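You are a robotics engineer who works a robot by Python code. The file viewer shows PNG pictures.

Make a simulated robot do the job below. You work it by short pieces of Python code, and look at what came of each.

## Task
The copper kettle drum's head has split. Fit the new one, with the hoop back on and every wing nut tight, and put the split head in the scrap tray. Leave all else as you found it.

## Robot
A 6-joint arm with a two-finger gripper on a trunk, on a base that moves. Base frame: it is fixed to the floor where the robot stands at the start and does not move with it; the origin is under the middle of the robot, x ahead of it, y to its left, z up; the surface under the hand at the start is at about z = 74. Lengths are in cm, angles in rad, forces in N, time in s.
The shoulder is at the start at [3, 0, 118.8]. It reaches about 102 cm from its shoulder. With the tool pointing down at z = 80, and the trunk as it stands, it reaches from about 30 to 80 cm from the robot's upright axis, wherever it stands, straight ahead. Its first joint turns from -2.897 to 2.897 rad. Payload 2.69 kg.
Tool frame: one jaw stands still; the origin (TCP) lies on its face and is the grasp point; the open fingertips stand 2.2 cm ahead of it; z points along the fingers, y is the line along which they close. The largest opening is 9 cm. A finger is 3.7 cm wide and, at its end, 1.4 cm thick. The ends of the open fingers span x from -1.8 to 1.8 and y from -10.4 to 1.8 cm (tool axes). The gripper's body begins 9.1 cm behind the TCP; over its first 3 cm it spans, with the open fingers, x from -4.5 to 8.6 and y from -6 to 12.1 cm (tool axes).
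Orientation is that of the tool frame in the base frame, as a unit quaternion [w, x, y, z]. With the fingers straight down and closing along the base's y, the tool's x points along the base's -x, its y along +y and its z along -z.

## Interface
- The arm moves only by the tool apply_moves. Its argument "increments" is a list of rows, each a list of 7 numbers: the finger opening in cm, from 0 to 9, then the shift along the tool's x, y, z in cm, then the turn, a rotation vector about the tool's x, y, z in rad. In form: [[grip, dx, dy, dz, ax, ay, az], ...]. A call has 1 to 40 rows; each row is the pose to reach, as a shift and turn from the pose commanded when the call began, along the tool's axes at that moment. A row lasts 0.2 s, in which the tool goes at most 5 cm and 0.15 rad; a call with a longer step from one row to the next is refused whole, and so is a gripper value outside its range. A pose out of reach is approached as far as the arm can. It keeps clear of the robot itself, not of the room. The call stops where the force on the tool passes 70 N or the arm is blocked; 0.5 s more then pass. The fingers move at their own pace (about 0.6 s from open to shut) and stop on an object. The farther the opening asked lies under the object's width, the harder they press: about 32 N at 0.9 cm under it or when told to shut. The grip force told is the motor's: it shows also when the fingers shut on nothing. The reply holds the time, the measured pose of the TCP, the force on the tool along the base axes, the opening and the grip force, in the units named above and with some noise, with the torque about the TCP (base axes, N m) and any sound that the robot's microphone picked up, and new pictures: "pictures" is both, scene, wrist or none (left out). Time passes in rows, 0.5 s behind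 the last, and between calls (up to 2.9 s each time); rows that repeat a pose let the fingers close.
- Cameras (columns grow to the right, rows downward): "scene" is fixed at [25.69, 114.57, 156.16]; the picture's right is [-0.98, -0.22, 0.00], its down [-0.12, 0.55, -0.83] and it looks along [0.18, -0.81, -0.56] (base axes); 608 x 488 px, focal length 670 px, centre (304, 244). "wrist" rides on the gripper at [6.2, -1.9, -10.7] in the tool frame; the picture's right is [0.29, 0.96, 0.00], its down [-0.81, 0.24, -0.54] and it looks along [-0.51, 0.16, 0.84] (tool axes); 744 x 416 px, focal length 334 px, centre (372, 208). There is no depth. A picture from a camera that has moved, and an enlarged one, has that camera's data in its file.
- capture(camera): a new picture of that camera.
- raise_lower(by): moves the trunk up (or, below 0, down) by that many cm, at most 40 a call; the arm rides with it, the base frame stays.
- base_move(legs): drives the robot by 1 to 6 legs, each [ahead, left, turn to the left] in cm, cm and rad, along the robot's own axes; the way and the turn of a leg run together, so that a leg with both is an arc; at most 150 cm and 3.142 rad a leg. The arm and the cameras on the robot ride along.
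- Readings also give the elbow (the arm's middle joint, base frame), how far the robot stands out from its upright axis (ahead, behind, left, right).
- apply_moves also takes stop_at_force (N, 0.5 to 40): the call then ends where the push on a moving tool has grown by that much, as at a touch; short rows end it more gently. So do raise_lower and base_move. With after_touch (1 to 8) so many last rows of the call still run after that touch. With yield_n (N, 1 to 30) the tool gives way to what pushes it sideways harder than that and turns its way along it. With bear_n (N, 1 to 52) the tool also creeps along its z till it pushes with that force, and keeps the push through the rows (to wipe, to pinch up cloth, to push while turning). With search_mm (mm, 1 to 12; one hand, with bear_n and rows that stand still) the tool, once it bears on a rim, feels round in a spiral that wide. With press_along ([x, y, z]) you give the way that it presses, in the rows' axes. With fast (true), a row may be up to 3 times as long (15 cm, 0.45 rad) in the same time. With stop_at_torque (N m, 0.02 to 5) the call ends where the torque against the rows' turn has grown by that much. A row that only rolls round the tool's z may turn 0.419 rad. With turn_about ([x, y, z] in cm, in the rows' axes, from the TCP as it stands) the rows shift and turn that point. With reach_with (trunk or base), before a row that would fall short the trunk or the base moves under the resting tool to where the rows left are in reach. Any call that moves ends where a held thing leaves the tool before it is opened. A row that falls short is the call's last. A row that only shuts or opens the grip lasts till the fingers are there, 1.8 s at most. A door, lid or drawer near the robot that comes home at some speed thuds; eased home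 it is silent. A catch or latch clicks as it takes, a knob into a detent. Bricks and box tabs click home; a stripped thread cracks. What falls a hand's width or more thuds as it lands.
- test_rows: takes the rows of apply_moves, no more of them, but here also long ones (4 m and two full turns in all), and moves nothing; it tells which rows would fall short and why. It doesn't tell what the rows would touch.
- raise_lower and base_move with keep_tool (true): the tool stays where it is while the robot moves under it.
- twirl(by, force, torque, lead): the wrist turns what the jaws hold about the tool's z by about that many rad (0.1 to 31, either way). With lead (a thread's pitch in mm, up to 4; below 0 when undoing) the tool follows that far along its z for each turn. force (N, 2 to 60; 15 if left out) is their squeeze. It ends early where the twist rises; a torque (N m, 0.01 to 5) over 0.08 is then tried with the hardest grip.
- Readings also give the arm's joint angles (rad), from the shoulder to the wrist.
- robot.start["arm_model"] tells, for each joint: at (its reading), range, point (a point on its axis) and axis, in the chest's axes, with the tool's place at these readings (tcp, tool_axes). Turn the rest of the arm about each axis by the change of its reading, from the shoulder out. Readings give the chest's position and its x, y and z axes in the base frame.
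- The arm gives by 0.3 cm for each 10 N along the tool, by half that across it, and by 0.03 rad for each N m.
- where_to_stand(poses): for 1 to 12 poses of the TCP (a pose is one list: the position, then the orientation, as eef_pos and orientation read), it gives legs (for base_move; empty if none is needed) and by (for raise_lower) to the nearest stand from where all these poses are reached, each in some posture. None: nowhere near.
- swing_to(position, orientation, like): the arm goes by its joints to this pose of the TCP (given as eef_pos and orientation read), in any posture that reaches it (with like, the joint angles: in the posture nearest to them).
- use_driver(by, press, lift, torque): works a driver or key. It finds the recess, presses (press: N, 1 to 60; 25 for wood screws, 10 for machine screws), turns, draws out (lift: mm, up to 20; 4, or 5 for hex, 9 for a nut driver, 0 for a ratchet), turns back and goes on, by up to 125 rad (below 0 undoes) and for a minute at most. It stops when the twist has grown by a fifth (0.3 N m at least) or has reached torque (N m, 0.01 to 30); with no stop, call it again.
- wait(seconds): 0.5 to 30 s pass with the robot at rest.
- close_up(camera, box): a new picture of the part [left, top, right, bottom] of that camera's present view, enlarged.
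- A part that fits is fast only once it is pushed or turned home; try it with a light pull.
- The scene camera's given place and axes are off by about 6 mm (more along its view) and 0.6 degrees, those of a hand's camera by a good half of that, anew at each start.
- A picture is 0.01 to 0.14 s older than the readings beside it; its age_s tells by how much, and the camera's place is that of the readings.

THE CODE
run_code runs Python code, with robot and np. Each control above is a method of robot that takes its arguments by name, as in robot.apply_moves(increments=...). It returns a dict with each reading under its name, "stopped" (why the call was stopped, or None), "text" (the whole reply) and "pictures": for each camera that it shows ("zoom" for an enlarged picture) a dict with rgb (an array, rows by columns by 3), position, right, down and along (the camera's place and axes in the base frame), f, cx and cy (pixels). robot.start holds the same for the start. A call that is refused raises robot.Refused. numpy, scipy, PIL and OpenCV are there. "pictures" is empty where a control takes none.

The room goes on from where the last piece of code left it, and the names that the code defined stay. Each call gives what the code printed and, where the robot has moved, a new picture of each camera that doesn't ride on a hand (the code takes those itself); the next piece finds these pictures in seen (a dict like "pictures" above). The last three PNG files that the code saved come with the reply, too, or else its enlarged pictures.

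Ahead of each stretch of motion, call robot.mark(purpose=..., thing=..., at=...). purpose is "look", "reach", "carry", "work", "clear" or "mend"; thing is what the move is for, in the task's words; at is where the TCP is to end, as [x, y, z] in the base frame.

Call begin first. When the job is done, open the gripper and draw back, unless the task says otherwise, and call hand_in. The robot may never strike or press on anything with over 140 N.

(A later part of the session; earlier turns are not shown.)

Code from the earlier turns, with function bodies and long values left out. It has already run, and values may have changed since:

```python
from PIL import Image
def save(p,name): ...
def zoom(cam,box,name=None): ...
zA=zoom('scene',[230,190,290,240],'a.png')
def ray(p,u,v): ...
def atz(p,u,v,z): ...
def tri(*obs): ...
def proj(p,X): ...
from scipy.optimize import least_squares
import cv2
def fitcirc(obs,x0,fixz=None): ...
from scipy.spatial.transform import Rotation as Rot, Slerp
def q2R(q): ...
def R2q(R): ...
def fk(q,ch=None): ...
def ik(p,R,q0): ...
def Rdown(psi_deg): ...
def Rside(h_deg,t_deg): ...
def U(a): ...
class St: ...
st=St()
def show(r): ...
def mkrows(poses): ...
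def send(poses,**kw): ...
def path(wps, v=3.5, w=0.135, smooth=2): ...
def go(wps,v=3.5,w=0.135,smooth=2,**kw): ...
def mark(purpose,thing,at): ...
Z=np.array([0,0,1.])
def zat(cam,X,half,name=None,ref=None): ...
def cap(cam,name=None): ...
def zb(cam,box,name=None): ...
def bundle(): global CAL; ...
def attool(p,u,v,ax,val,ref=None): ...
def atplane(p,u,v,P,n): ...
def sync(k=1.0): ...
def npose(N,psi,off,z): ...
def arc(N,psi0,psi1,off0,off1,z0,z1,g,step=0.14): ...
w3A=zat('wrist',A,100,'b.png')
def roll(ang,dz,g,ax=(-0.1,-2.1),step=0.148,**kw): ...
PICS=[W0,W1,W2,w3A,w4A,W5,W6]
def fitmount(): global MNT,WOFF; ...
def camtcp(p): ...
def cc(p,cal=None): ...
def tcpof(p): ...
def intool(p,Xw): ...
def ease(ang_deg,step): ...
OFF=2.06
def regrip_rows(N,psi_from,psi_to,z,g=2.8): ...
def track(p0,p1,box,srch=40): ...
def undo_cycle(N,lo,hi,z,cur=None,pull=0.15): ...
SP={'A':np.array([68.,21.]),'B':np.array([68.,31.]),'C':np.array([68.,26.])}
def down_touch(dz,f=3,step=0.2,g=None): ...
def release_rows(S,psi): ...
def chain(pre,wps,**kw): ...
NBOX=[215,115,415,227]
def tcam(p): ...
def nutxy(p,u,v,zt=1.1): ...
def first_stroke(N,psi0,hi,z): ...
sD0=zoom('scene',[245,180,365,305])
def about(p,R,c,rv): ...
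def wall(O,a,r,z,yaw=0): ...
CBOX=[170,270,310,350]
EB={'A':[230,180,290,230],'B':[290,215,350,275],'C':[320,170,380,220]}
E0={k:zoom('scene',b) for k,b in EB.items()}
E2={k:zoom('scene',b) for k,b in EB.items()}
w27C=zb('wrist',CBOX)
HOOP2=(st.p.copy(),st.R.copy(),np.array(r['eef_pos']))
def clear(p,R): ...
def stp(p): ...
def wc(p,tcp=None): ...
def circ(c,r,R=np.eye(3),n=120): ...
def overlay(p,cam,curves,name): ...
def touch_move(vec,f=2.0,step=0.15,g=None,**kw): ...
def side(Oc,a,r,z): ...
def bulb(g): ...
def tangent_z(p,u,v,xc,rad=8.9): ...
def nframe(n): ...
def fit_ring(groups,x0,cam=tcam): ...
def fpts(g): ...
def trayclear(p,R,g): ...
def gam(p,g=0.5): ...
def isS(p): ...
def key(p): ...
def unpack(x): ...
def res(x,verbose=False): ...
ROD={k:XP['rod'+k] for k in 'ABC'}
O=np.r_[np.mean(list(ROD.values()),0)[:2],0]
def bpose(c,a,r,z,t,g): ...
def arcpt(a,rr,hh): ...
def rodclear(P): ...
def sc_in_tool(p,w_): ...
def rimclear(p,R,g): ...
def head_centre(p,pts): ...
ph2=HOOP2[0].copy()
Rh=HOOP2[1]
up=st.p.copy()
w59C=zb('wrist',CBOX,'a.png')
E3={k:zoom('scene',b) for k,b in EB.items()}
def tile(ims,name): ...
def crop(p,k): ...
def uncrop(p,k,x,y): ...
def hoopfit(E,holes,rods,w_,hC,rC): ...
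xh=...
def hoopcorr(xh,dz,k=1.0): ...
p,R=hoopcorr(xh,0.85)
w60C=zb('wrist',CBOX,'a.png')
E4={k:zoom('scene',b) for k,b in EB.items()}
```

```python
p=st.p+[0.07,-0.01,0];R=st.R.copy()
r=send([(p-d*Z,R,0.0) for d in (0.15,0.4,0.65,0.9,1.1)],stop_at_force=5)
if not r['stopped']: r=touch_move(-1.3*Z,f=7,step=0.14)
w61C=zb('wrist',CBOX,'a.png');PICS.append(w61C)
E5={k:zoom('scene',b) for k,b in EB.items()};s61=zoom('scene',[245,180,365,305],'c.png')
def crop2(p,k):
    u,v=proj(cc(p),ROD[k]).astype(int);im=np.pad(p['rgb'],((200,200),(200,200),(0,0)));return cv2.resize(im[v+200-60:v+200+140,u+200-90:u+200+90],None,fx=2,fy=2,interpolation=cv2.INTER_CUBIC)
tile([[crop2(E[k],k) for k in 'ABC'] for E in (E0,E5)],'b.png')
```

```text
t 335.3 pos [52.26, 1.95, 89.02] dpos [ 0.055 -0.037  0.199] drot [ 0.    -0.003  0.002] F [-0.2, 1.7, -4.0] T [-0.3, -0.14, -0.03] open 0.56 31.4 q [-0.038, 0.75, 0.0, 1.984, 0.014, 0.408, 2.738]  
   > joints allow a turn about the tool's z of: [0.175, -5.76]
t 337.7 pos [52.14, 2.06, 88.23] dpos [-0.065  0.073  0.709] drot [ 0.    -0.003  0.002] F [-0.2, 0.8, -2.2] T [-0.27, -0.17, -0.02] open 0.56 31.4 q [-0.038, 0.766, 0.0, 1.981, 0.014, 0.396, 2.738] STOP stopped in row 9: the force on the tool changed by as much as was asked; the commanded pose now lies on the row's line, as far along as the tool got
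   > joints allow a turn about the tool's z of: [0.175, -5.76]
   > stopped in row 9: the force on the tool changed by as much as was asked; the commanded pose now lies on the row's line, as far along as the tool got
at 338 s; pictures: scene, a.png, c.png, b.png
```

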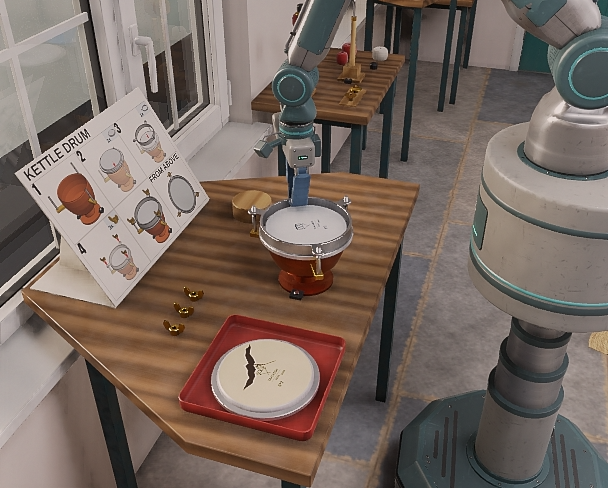

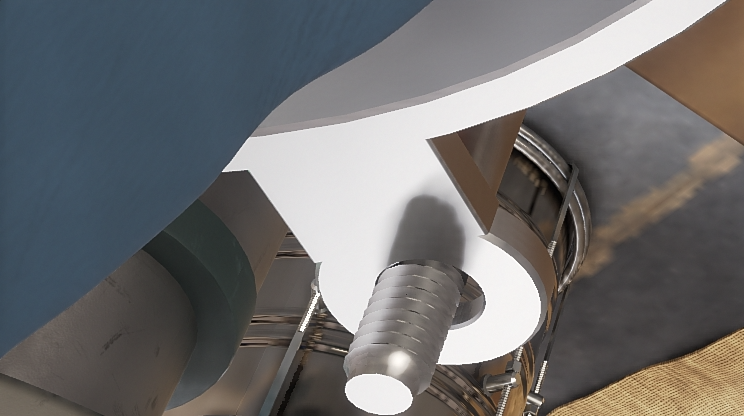

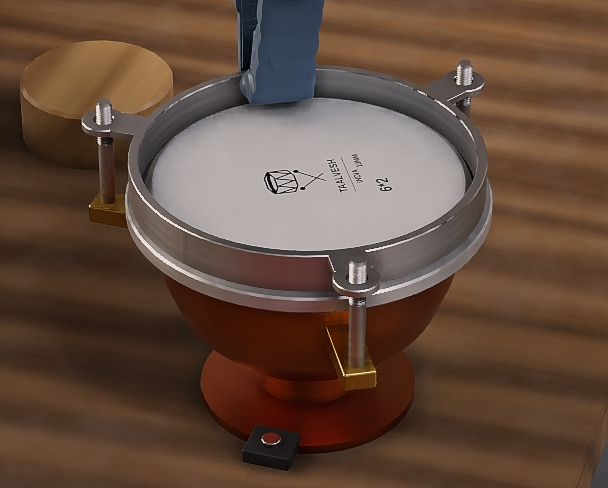

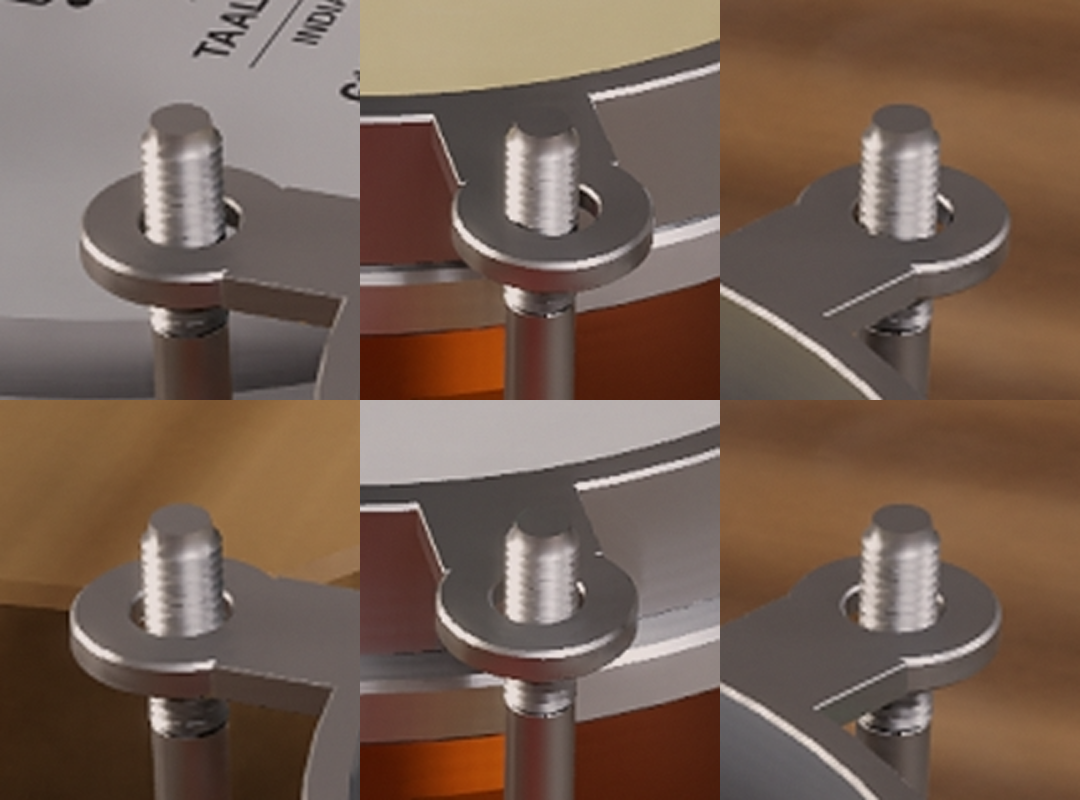

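```python
p=st.p+[-0.04,0.09,0];R=st.R.copy();p2=p+R@np.array([0,0.3,0])
mark('clear','hoop',p2+5*Z)
r=send(chain([(p,R,0.0),(p,R,1.25),(p2+0.3*Z,R,1.25)],[(p2+5*Z,R,1.7,2.0)]))
S=SP['A']
mark('reach','wing nut',npose(S,265,2.5,76.5)[0])
r=go([npose([56,8],90,2.5,96)+(5.1,),npose([68,21],235,2.5,94)+(5.1,),npose(S,265,2.5,88)+(5.1,),npose(S,265,2.5,80.5)+(5.1,),npose(S,265,2.5,77.0)+(5.1,1.2)],w=0.24,fast=True)
w62=zb('wrist',NBOX,'a.png');PICS.append(w62)
E6={k:zoom('scene',b) for k,b in EB.items()};s62=zoom('scene',[245,180,365,305],'c.png')
a=cv2.cvtColor(sD0['rgb'],cv2.COLOR_RGB2GRAY);b_=cv2.cvtColor(s62['rgb'],cv2.COLOR_RGB2GRAY)
Image.fromarray(np.dstack([a,b_,b_])[50:340,70:520]).resize((1080,696),Image.BICUBIC).save('b.png')
```

```text
t 339.9 pos [52.29, 1.72, 93.14] dpos [ 0.001 -0.083 -0.088] drot [ 0.    -0.003  0.002] F [0.5, 0.4, -0.3] T [0.01, 0.01, -0.01] open 1.7 0.0 q [-0.033, 0.661, 0.0, 1.99, 0.012, 0.494, 2.738]  
   > joints allow a turn about the tool's z of: [0.175, -5.76]
t 345.7 pos [65.6, 21.15, 76.89] dpos [ 0.09  -0.068 -0.11 ] drot [-0.003  0.003  0.001] F [-0.4, -0.1, -0.3] T [-0.02, -0.01, 0.03] open 5.07 0.1 q [-0.328, 1.239, 0.0, 1.244, -0.003, 0.656, -1.154]  
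   > joints allow a turn about the tool's z of: [4.189, -1.745]
at 346 s; pictures: scene, a.png, c.png, b.png
```

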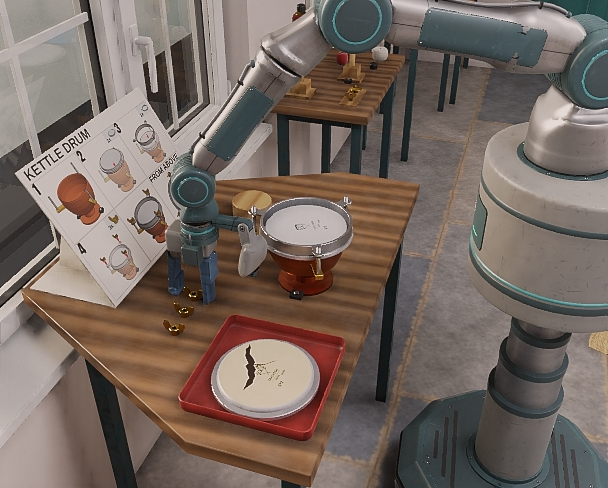

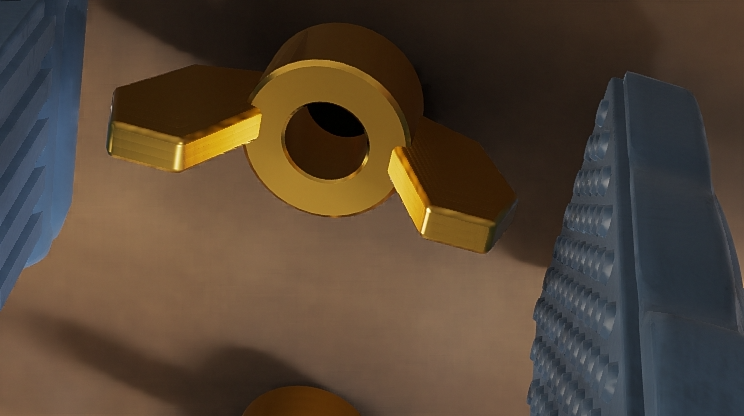

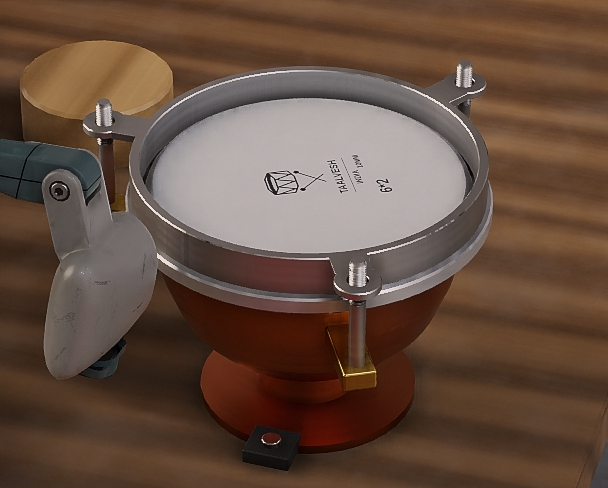

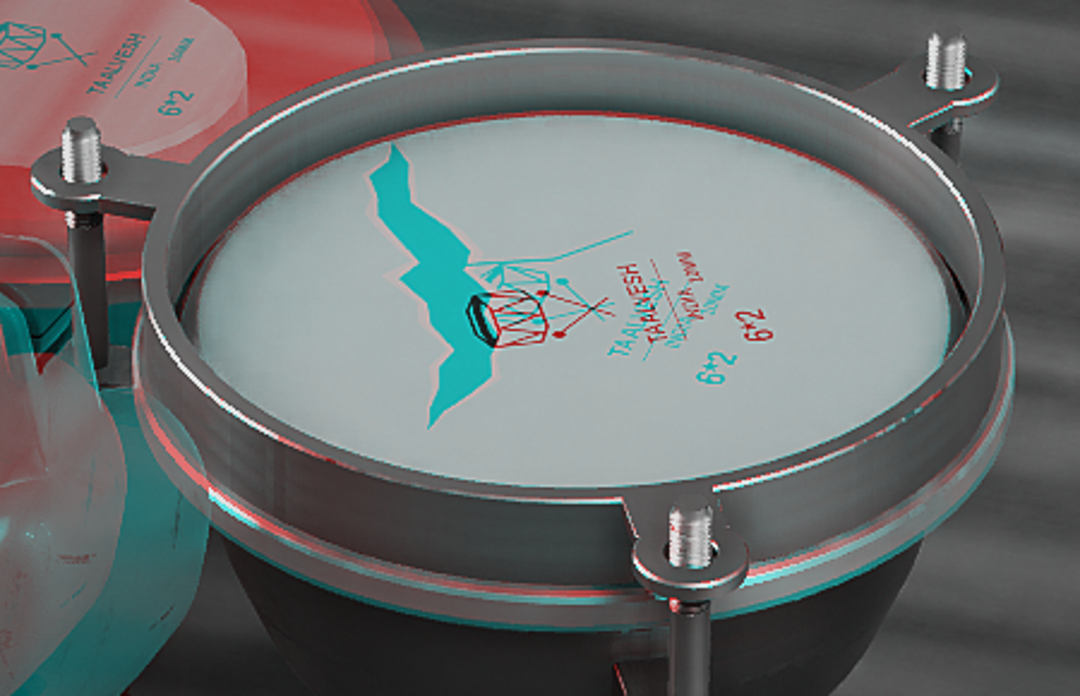

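```python
def wingyaw(p,a,b,zt):
    d=atz(tcam(p),*b,zt-1.22)-atz(tcam(p),*a,zt-1.22);return np.degrees(np.arctan2(d[0],d[1]))
print('yaw of a square grip',wingyaw(w3A,(148,217),(467,298),1.1))
def pick_nut(w_,hub,wa,wb,psi=265):
    zt=stp(w_)[2]-75.36;N=nutxy(w_,*hub,zt);yaw=wingyaw(w_,wa,wb,zt);z=st.p[2]-(zt-1.08);print('zt',zt,'N',N,'yaw',yaw)
    ps=psi+np.clip(yaw,-6,6)
    r=send([npose(N,ps,2.3,z)+(5.1,),npose(N,ps,OFF,z)+(4.5,),npose(N,ps,OFF,z)+(2.8,)])
    assert abs(r['opening']-3.9)<0.15
    return ps
ps=pick_nut(w62,(327,141),(146,150),(458,232))
w63=zb('wrist',NBOX,'a.png')
NA=ROD['A'][:2].copy()
mark('carry','wing nut',npose(NA,265,OFF,91.0)[0])
r=go([(st.p+1.2*Z,None,None,1.0),(st.p+16*Z,None,None),npose(NA,265,OFF,95.5)+(None,),npose(NA,265,OFF,94.3)+(None,1.0)],smooth=3)
RBOX=[230,85,430,197]
w64=zb('wrist',RBOX,'b.png');PICS.append(w64);s64=zat('scene',ROD['A']+1.5*Z,30,'c.png')
```

```text
yaw of a square grip -0.16472825858355533
zt 1.5727882505061785 N [68.173 20.811] yaw -0.29616970820660954
t 347.0 pos [66.01, 21.02, 76.37] dpos [-0.111  0.019 -0.137] drot [-0.003 -0.003 -0.004] F [-0.4, -0.1, -0.1] T [0.01, 0.01, -0.02] open 3.88 31.6 q [-0.323, 1.257, 0.0, 1.22, -0.007, 0.66, -1.147]  
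   > joints allow a turn about the tool's z of: [4.189, -1.745]
t 350.2 pos [56.99, 9.17, 94.17] dpos [-0.049 -0.05  -0.13 ] drot [-0.003  0.006  0.001] F [0.0, 0.4, -0.7] T [0.0, 0.0, 0.01] open 3.88 31.7 q [-0.169, 0.723, 0.0, 1.808, -0.002, 0.614, -1.314]  
   > joints allow a turn about the tool's z of: [4.189, -1.571]
at 350 s; pictures: scene, a.png, b.png, c.png
```

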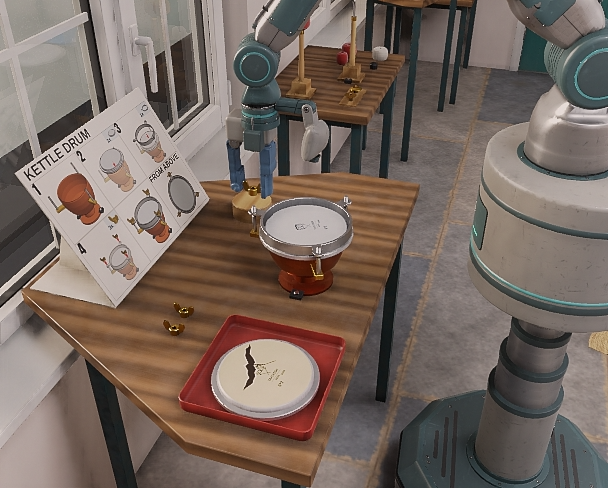

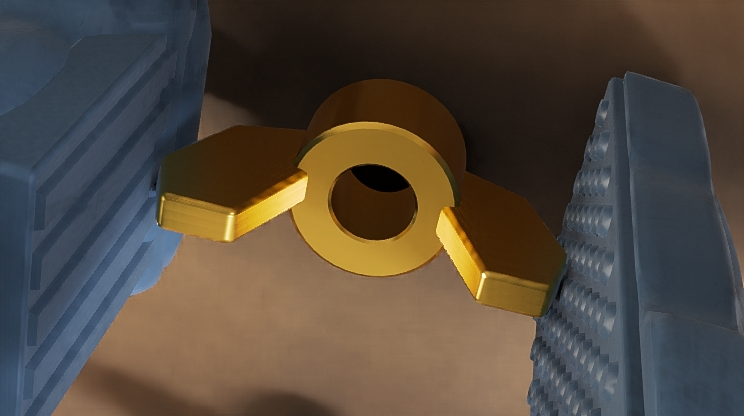

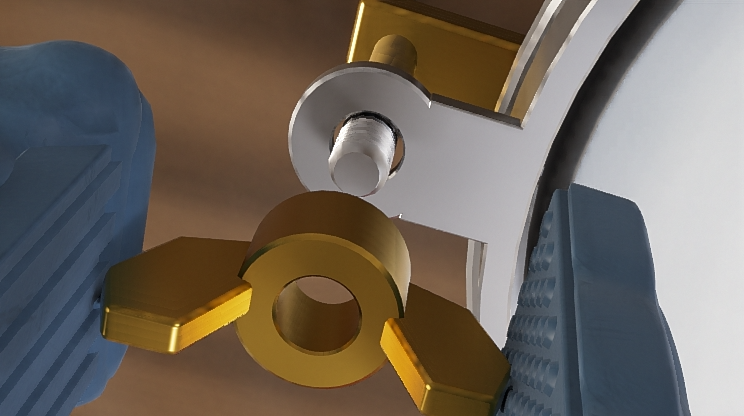

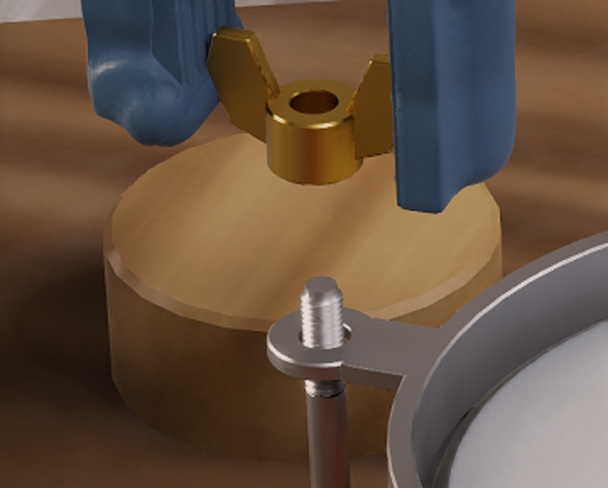

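```python
def nut_offset(w_,s_,nw,ns,rw,rs):
    n,e1=tri((wc(w_),*nw),(cc(s_),*ns));ro,e2=tri((wc(w_),*rw),(cc(s_),*rs))
    nt=atz(tcam(w_),*nw,1.05);rt=atz(tcam(w_),*rw,stp(w_)[2]-89.04)
    print('stereo',n-ro,e1,e2,'mono',w_['tR']@(nt-rt),'in hand',nt,w_['tR'].T@(n-stp(w_)));return n-ro
d=nut_offset(w64,s64,(317,313),(314,102),(357,174),(321,285))
p=st.p-np.r_[d[:2],d[2]-1.36-0.35]
r=go([(p,None,None,0.9)],smooth=1)
s65=zat('scene',ROD['A']+1.5*Z,30,'c.png');w65=zb('wrist',RBOX,'b.png');PICS.append(w65)
```

```text
stereo [-0.049  0.062  4.021] [0.017, 0.017] [0.021, 0.021] mono [-0.05   0.017  4.112] in hand [-0.071 -2.001  1.05 ] [-0.117 -2.022  1.123]
t 351.6 pos [57.02, 9.12, 91.88] dpos [-0.068 -0.038 -0.109] drot [-0.    -0.003  0.001] F [-0.4, -0.1, -0.1] T [-0.02, 0.02, -0.01] open 3.88 31.9 q [-0.168, 0.763, 0.0, 1.81, -0.002, 0.564, -1.316]  
   > joints allow a turn about the tool's z of: [4.189, -1.571]
at 352 s; pictures: scene, c.png, b.png
```

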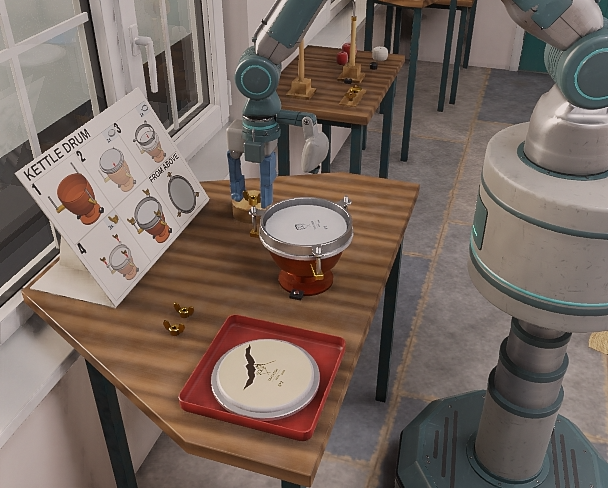

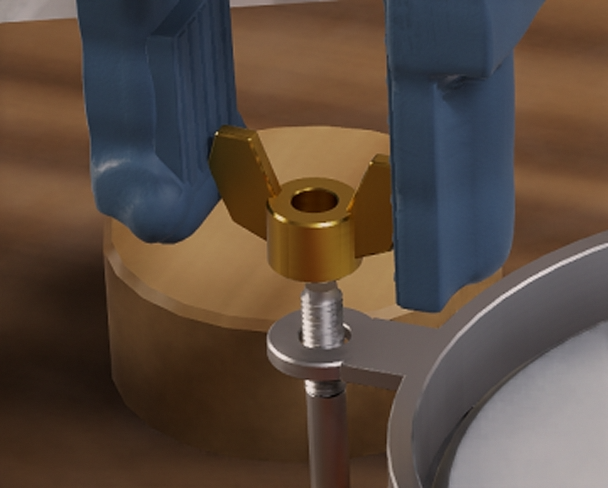

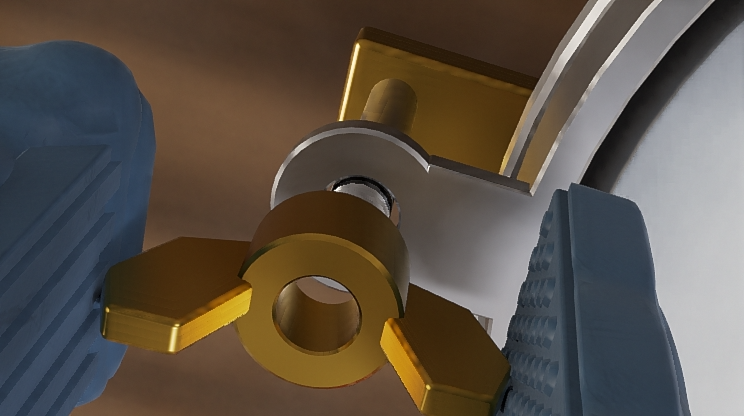

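```python
r=send([(st.p+[-0.05,0,-0.2],st.R,2.8)],stop_at_force=3)
r=touch_move(-1.1*Z,f=3.0,step=0.12)
s66=zat('scene',ROD['A']+1.5*Z,30,'c.png');w66=zb('wrist',RBOX,'b.png');PICS.append(w66)
```

```text
t 352.1 pos [57.0, 9.19, 91.8] dpos [-0.038  0.032  0.011] drot [-0.    -0.003  0.001] F [-0.4, 0.0, -0.6] T [-0.01, 0.02, -0.01] open 3.88 31.7 q [-0.168, 0.764, 0.0, 1.812, -0.002, 0.56, -1.316]  
   > joints allow a turn about the tool's z of: [4.189, -1.571]
t 354.4 pos [57.05, 9.14, 90.93] dpos [ 0.012 -0.018  0.241] drot [-0.001 -0.001  0.001] F [0.7, -1.5, -1.6] T [0.01, 0.09, -0.03] open 3.91 31.7 q [-0.168, 0.782, 0.0, 1.806, -0.002, 0.55, -1.316] STOP stopped in row 9: the force on the tool changed by as much as was asked; the commanded pose now lies on the row's line, as far along as the tool got
   > joints allow a turn about the tool's z of: [4.189, -1.571]
   > stopped in row 9: the force on the tool changed by as much as was asked; the commanded pose now lies on the row's line, as far along as the tool got
at 354 s; pictures: scene, c.png, b.png
```

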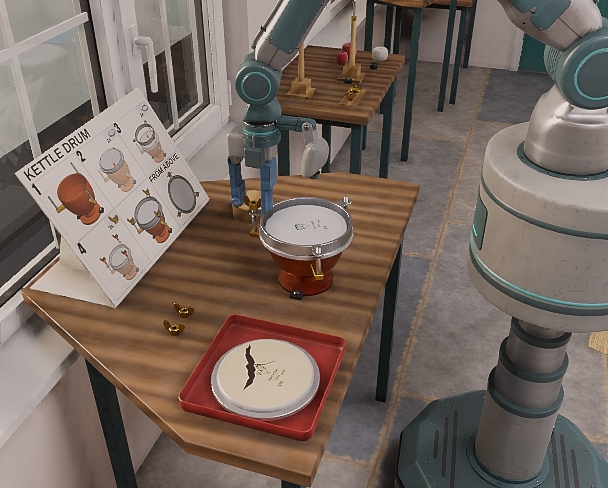

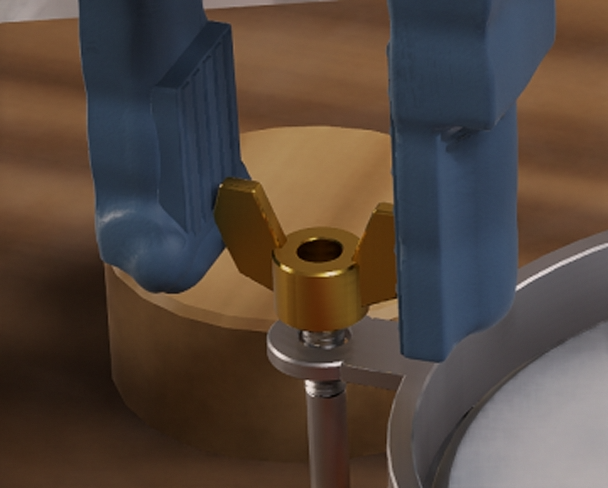

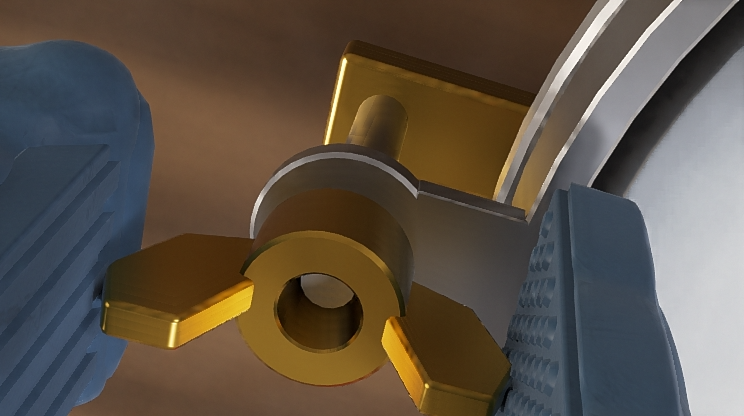

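```python
AX=(-0.05,-2.05)
N=(st.p+st.R@np.array([*AX,0]))[:2];print(N)
mark('work','wing nut',npose(N,85,OFF,90.4)[0])
r=roll(-np.pi,-0.0625-0.1,2.8,ax=AX,stop_at_torque=0.35)
assert not r['stopped']
zin=st.p[2]
r=send([(st.p+0.22*Z,st.R,2.8)])
s67=zat('scene',ROD['A']+1.5*Z,30,'c.png');w67=zb('wrist',NBOX,'b.png');PICS.append(w67)
```

```text
[59.085  9.029]
t 359.2 pos [61.18, 9.02, 90.94] dpos [0.049 0.12  0.172] drot [ 0.003 -0.    -0.007] F [-0.2, 2.9, 0.7] T [-0.01, -0.03, -0.06] open 3.91 31.6 q [-0.152, 0.846, 0.0, 1.662, 0.003, 0.628, 1.812]  
   > joints allow a turn about the tool's z of: [1.222, -4.712]
t 359.5 pos [61.18, 9.02, 90.94] dpos [ 0.049  0.12  -0.048] drot [ 0.003 -0.    -0.007] F [-2.4, 2.6, -3.9] T [0.05, -0.1, -0.07] open 3.91 32.2 q [-0.152, 0.846, 0.0, 1.662, 0.003, 0.628, 1.812]  
   > joints allow a turn about the tool's z of: [1.222, -4.712]
at 360 s; pictures: scene, c.png, b.png
```

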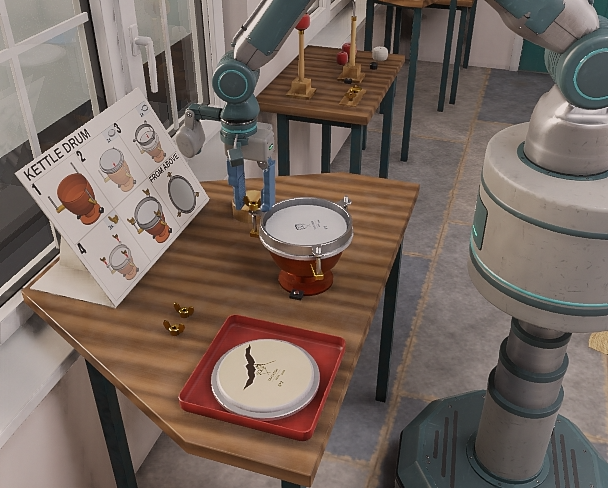

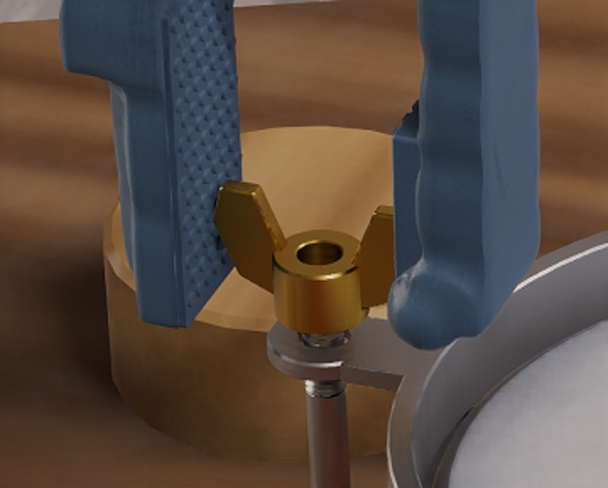

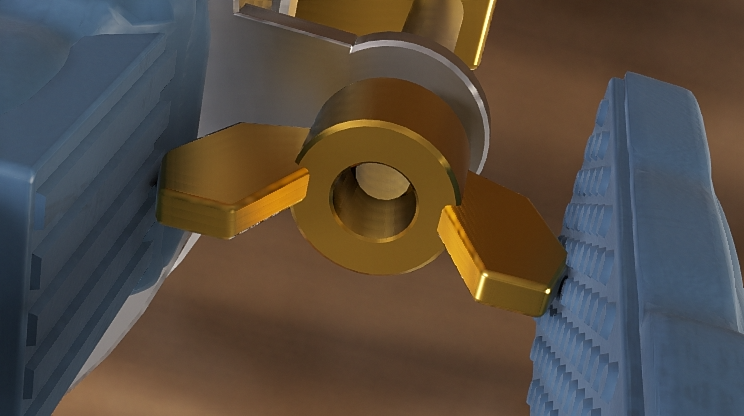

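```python
LEAD=0.125
def run_cycle(N,hi,lo,z,cur=None):
    rows=regrip_rows(N,lo if cur is None else cur,hi,z)
    for k in ease(hi-lo,0.25): rows.append(npose(N,hi+(lo-hi)*k,OFF,z-k*(hi-lo)/360*LEAD)+(2.8,))
    return send(rows,fast=True)
def axis_torque(r):
    return r['wrist_torque'][2]+np.cross(0.0206*st.R[:,1],r['contact_force'])[2]
N=N+[0,0.04];zg=zin+0.04;nA=0.5
for i in range(5):
    r=run_cycle(N,265,85,zg);zg-=LEAD/2;nA+=0.5
    sn=zat('scene',ROD['A']+1.5*Z,30,'c.png');print(nA,track(s67,sn,(272,230,362,300)),axis_torque(r))
    if r['stopped'] or abs(r['opening']-3.9)>0.2 or axis_torque(r)>0.15: break
    N+=np.array(r['contact_force'][:2])/200
w68=zb('wrist',NBOX,'b.png')
```

```text
t 366.6 pos [61.14, 8.87, 90.73] dpos [ 0.003 -0.02  -0.015] drot [0.001 0.001 0.001] F [-3.0, -0.1, 0.1] T [-0.03, -0.02, 0.04] open 3.88 32.1 q [-0.15, 0.848, 0.0, 1.66, 0.0, 0.63, 1.81]  
   > joints allow a turn about the tool's z of: [1.222, -4.712]
1.0 (array([0.188, 2.812]), np.float32(0.96225584)) 0.03256161402012573
t 372.9 pos [61.14, 8.87, 90.7] dpos [ 0.018 -0.019  0.017] drot [ 0.004 -0.002 -0.002] F [-0.8, -0.5, 2.0] T [0.02, -0.02, -0.01] open 3.92 32.1 q [-0.15, 0.848, 0.0, 1.662, 0.005, 0.625, 1.805]  
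   > joints allow a turn about the tool's z of: [1.222, -4.712]
1.5 (array([0.438, 5.562]), np.float32(0.94653964)) -0.021697132030826384
t 378.9 pos [61.15, 8.8, 90.65] dpos [ 0.032 -0.087  0.03 ] drot [ 0.006 -0.003 -0.005] F [-1.0, 1.1, 3.4] T [0.01, -0.03, -0.01] open 3.92 32.1 q [-0.148, 0.85, 0.0, 1.66, 0.009, 0.628, 1.805]  
   > joints allow a turn about the tool's z of: [1.222, -4.712]
2.0 (array([0.312, 8.562]), np.float32(0.96487224)) 0.010778363558157202
t 385.4 pos [61.06, 8.93, 90.59] dpos [-0.053  0.038  0.032] drot [ 0.001 -0.001  0.001] F [-1.4, 0.7, 0.3] T [-0.03, -0.05, 0.03] open 3.85 32.1 q [-0.15, 0.85, 0.0, 1.662, 0.002, 0.623, 1.808]  
   > joints allow a turn about the tool's z of: [1.222, -4.712]
2.5 (array([ 0.562, 11.438]), np.float32(0.94934285)) 0.04185155592564051
t 391.4 pos [61.06, 8.97, 90.54] dpos [-0.046  0.074  0.045] drot [-0.003 -0.003 -0.002] F [0.7, 0.0, 2.0] T [0.1, 0.01, 0.0] open 3.93 32.2 q [-0.152, 0.852, 0.0, 1.663, -0.003, 0.621, 1.815]  
   > joints allow a turn about the tool's z of: [1.222, -4.712]
3.0 (array([ 0.562, 14.312]), np.float32(0.9383037)) 0.0012567858104212304
at 391 s; pictures: scene, c.png, b.png
```

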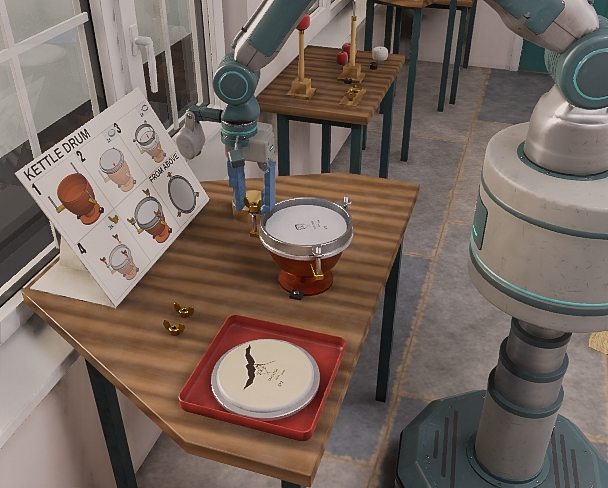

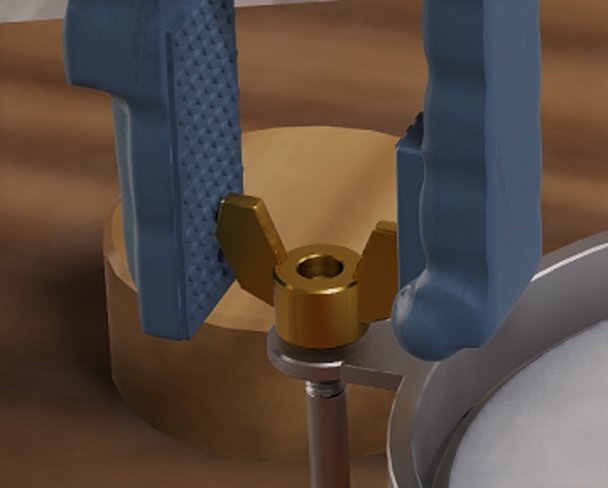

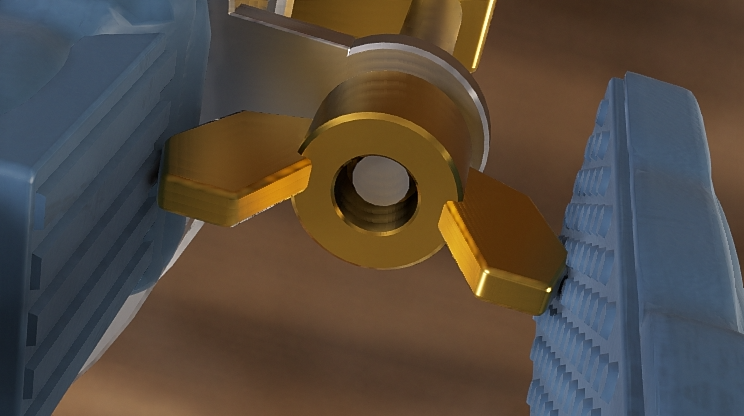

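```python
def psi_now(): R=q2R(st.last['orientation']);return np.degrees(np.arctan2(R[1,0],R[0,0]))%360
def tight_stroke(N,hi,lo,z,cur,tq=0.45,step=0.145):
    r=send(regrip_rows(N,cur,hi,z),fast=True)
    assert abs(r['opening']-3.9)<0.2 and not r['stopped']
    r=send(arc(N,hi,lo,OFF,OFF,z,z-(hi-lo)/360*LEAD,2.8,step),stop_at_torque=tq)
    print('psi',psi_now(),'torque',axis_torque(r));return r
zg+=0.04
r=tight_stroke(N,265,85,zg,85);zg-=LEAD/2
if not r['stopped']: r=tight_stroke(N,265,120,zg,85,step=0.08)
sn=zat('scene',ROD['A']+1.5*Z,30,'c.png');w69=zb('wrist',NBOX,'b.png')
```

```text
t 394.8 pos [57.01, 9.13, 90.42] dpos [ 0.005 -0.125 -0.115] drot [0.004 0.001 0.001] F [2.2, -1.1, -0.4] T [0.02, 0.1, 0.02] open 3.89 32.0 q [-0.168, 0.791, 0.0, 1.806, 0.005, 0.541, -1.319]  
   > joints allow a turn about the tool's z of: [4.189, -1.571]
t 400.2 pos [61.11, 8.87, 90.29] dpos [ 0.001 -0.026 -0.183] drot [ 0.004 -0.002 -0.002] F [0.0, -4.2, 0.3] T [-0.01, -0.05, 0.02] open 3.89 32.0 q [-0.15, 0.852, 0.0, 1.663, 0.005, 0.62, 1.805]  
   > joints allow a turn about the tool's z of: [1.222, -4.712]
psi 84.89435447487625 torque -0.06619076527889783
t 403.4 pos [57.06, 9.31, 90.51] dpos [0.055 0.055 0.037] drot [0.    0.    0.001] F [1.0, -0.8, 1.4] T [-0.02, -0.01, 0.02] open 3.92 31.9 q [-0.171, 0.792, 0.0, 1.805, -0.002, 0.543, -1.314]  
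   > joints allow a turn about the tool's z of: [4.189, -1.571]
t 410.4 pos [60.79, 9.99, 90.51] dpos [-0.051 -0.115  0.088] drot [ 0.003 -0.002  0.002] F [0.1, -4.0, 1.9] T [0.04, -0.06, 0.1] open 3.92 32.9 q [-0.171, 0.852, 0.0, 1.665, 0.005, 0.62, 1.211]  
   > joints allow a turn about the tool's z of: [1.745, -4.189]
psi 120.0980332066088 torque 0.02760950672816226
at 410 s; pictures: scene, c.png, b.png
```

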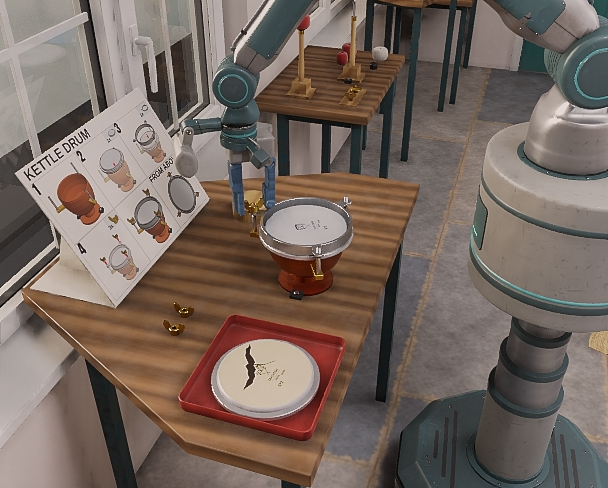

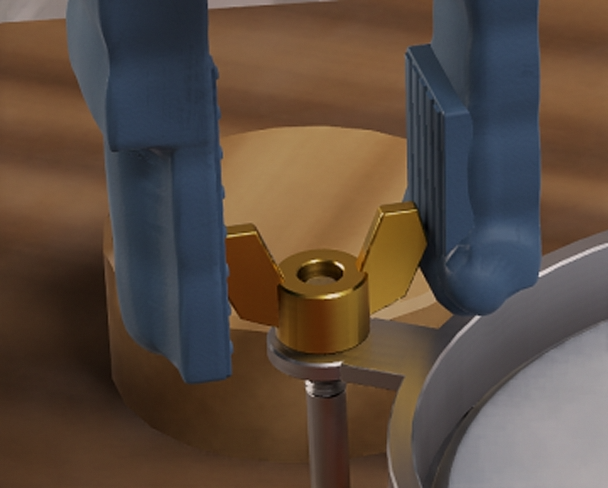

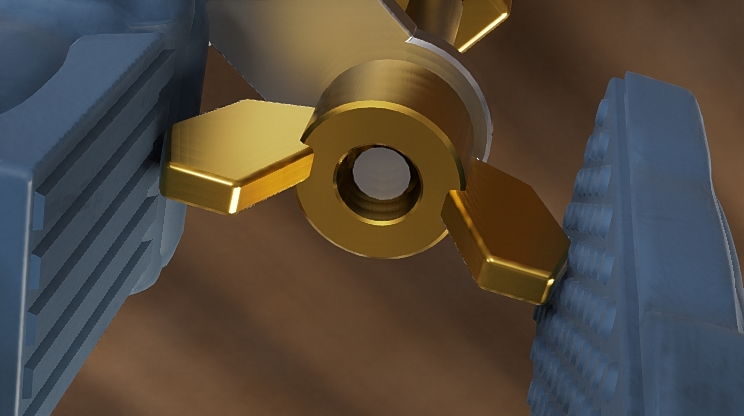

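```python
N+=[0,-0.04];z=st.p[2]
r=send(arc(N,120,22,OFF,OFF,z,z-0.02,2.8,0.08),stop_at_torque=0.45);print('psi',psi_now(),'torque',axis_torque(r))
sn=zat('scene',ROD['A']+1.5*Z,30,'c.png');w70=zb('wrist',NBOX,'b.png')
```

```text
t 415.1 pos [59.83, 7.15, 90.43] dpos [0.001 0.025 0.028] drot [-0.003 -0.007 -0.002] F [-4.5, -1.7, -0.3] T [-0.07, -0.03, 0.12] open 3.92 31.9 q [-0.127, 0.829, 0.0, 1.719, -0.007, 0.586, 2.892]  
   > joints allow a turn about the tool's z of: [0.0, -5.76]
psi 21.901612993841937 torque 0.02093133378023357
at 415 s; pictures: scene, c.png, b.png
```

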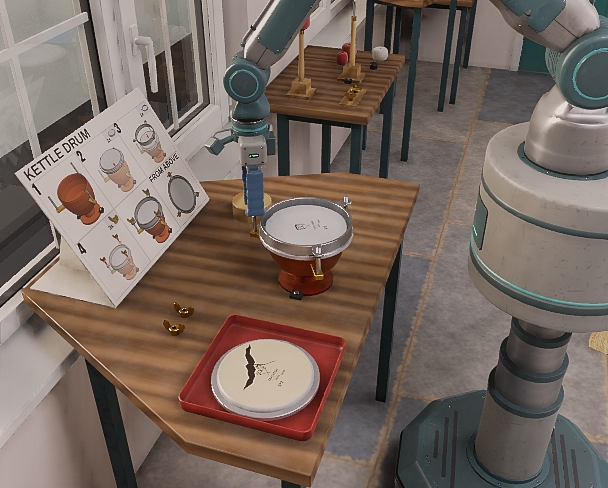

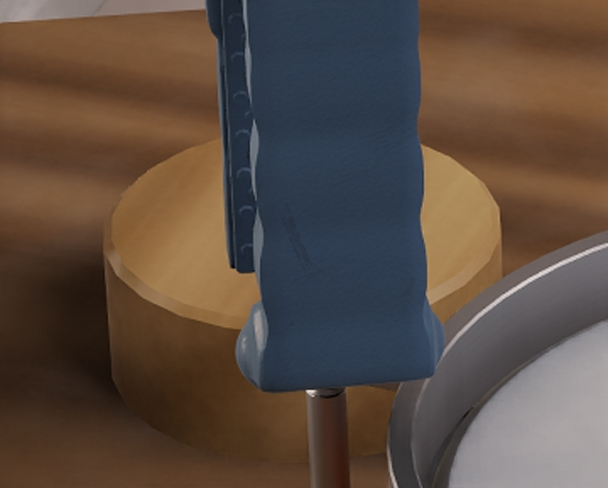

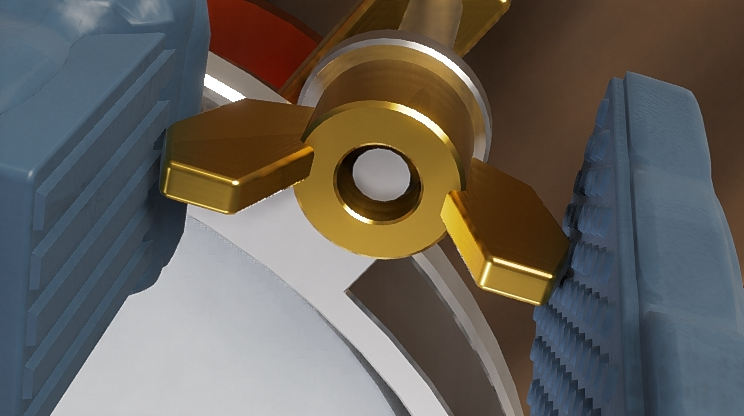

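```python
N+=[-0.03,-0.01]
r=tight_stroke(N,202,40,90.42,22,step=0.08)
sn=zat('scene',ROD['A']+1.5*Z,30,'c.png');w71=zb('wrist',NBOX,'b.png')
```

```text
t 418.6 pos [58.4, 10.99, 90.39] dpos [ 0.144  0.055 -0.03 ] drot [0.002 0.    0.   ] F [0.3, -2.8, -0.4] T [0.12, 0.04, 0.03] open 3.92 32.0 q [-0.195, 0.815, 0.0, 1.749, 0.002, 0.574, -0.195]  
   > joints allow a turn about the tool's z of: [3.142, -2.793]
t 426.3 pos [60.4, 7.48, 90.4] dpos [0.049 0.033 0.036] drot [-0.003 -0.003  0.004] F [-1.2, -1.2, -0.6] T [-0.23, -0.08, 0.03] open 3.92 31.7 q [-0.131, 0.84, 0.0, 1.696, -0.007, 0.599, 2.578]  
   > joints allow a turn about the tool's z of: [0.349, -5.585]
psi 40.240395488307485 torque -0.00482632834535239
at 426 s; pictures: scene, c.png, b.png
```

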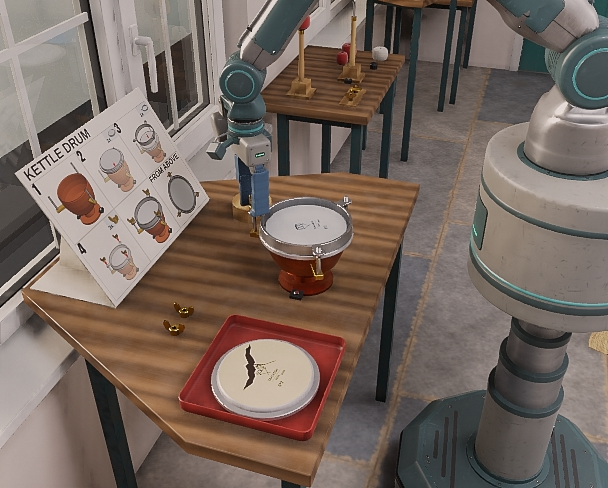

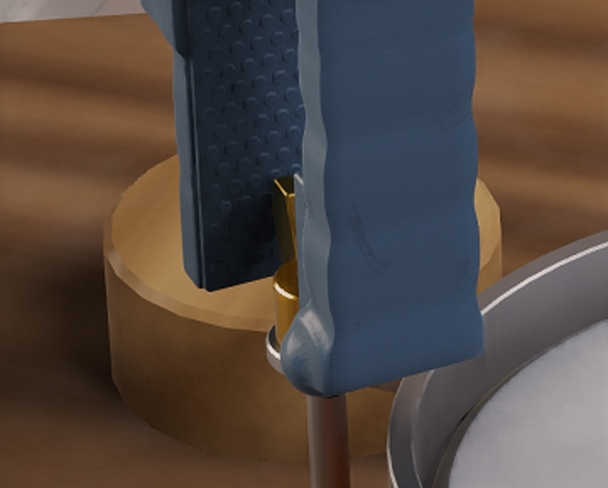

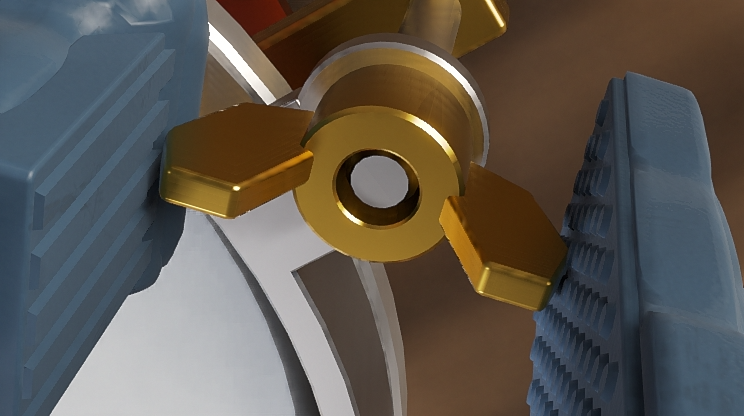

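```python
E7={k:zoom('scene',b) for k,b in EB.items()};s72=zoom('scene',[245,180,365,305],'c.png')
tile([[crop2(E[k],k) for k in 'ABC'] for E in (E6,E7)],'b.png')
```

```text
at 426 s; pictures: c.png, b.png
```

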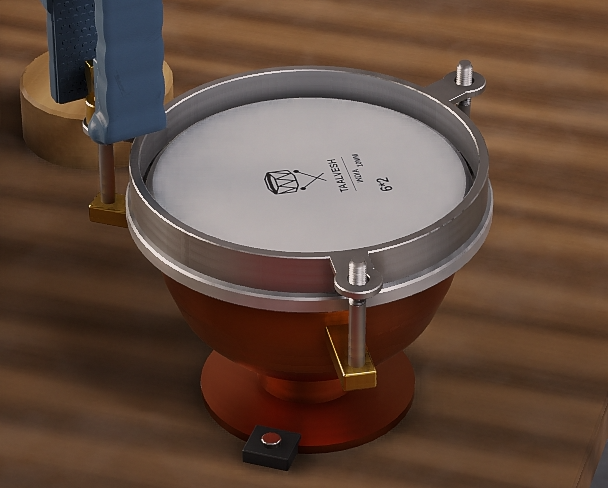

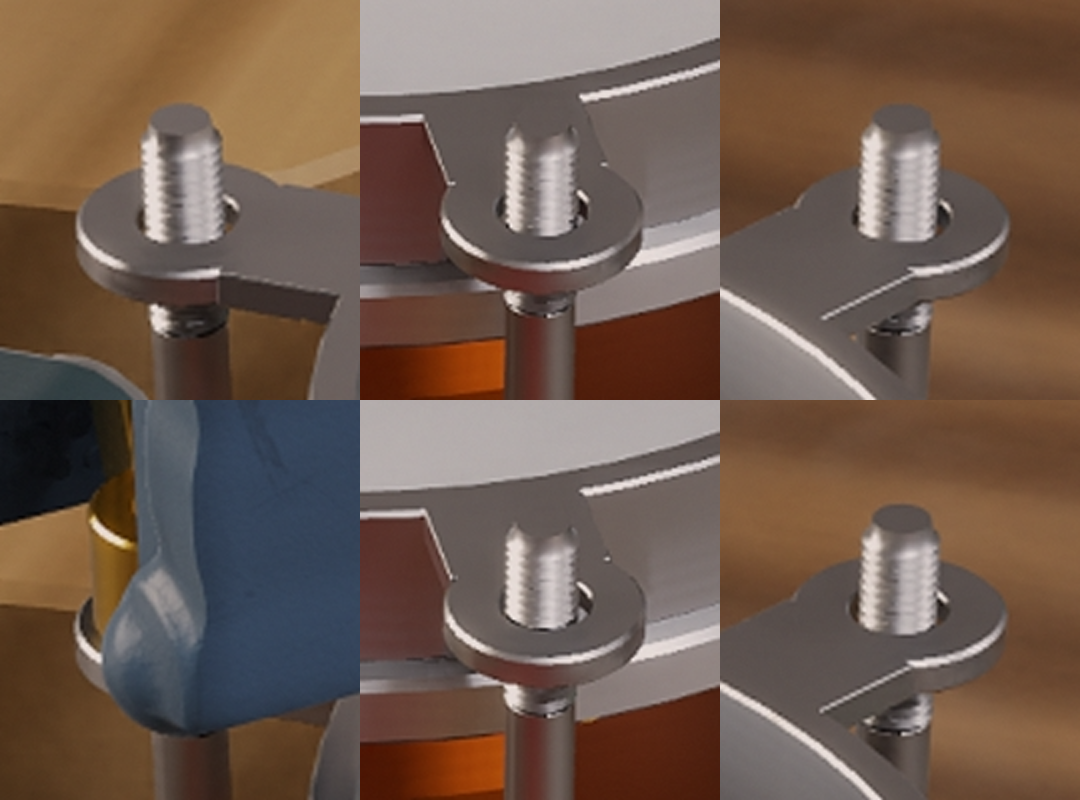

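```python
AST=(N.copy(),40,90.42)
def leave_nut(N,psi):
    z=st.p[2];mark('clear','wing nut',npose(N,psi,2.5,94.2)[0])
    return send(chain([(st.p.copy(),st.R.copy(),5.1),npose(N,psi,2.5,z+0.2)+(5.1,)],[npose(N,psi,2.5,94.2)+(5.1,2.0)],smooth=1))
def goto_park(S,psi):
    mark('reach','wing nut',npose(S,265,2.5,76.5)[0]);N0=(st.p-2.5*st.R[:,1])[:2]
    return go([npose((N0+S)/2,(psi+235)/2,2.5,96)+(5.1,),npose(S,235,2.5,94)+(5.1,),npose(S,265,2.5,88)+(5.1,),npose(S,265,2.5,80.5)+(5.1,),npose(S,265,2.5,77.1)+(5.1,1.2)],w=0.24,fast=True)
r=leave_nut(N,40)
sA1=zoom('scene',[230,190,290,240]);tile([[zA['rgb'][30:300,150:370],sA1['rgb'][30:300,150:370]]],'c.png')
r=goto_park(SP['C']+[0.15,-0.15],40)
w73=zb('wrist',NBOX,'a.png');PICS.append(w73)
sA1=zoom('scene',[230,190,290,240]);tile([[cv2.resize(p['rgb'][30:300,130:370],None,fx=2,fy=2,interpolation=cv2.INTER_CUBIC) for p in (zA,sA1)]],'c.png')
```

```text
t 428.3 pos [60.71, 7.21, 94.24] dpos [0.076 0.1   0.04 ] drot [-0.003 -0.003  0.004] F [-0.5, -0.5, -0.1] T [-0.02, -0.01, -0.03] open 5.15 0.0 q [-0.126, 0.775, 0.0, 1.693, -0.005, 0.67, 2.571]  
   > joints allow a turn about the tool's z of: [0.349, -5.585]
t 433.6 pos [65.59, 26.16, 77.1] dpos [-0.07   0.092  0.   ] drot [0.001 0.001 0.001] F [0.5, 1.2, 0.4] T [0.03, 0.03, -0.01] open 5.15 0.0 q [-0.394, 1.276, 0.0, 1.148, 0.0, 0.714, -1.089]  
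   > joints allow a turn about the tool's z of: [4.014, -1.92]
at 434 s; pictures: scene, a.png, c.png
```

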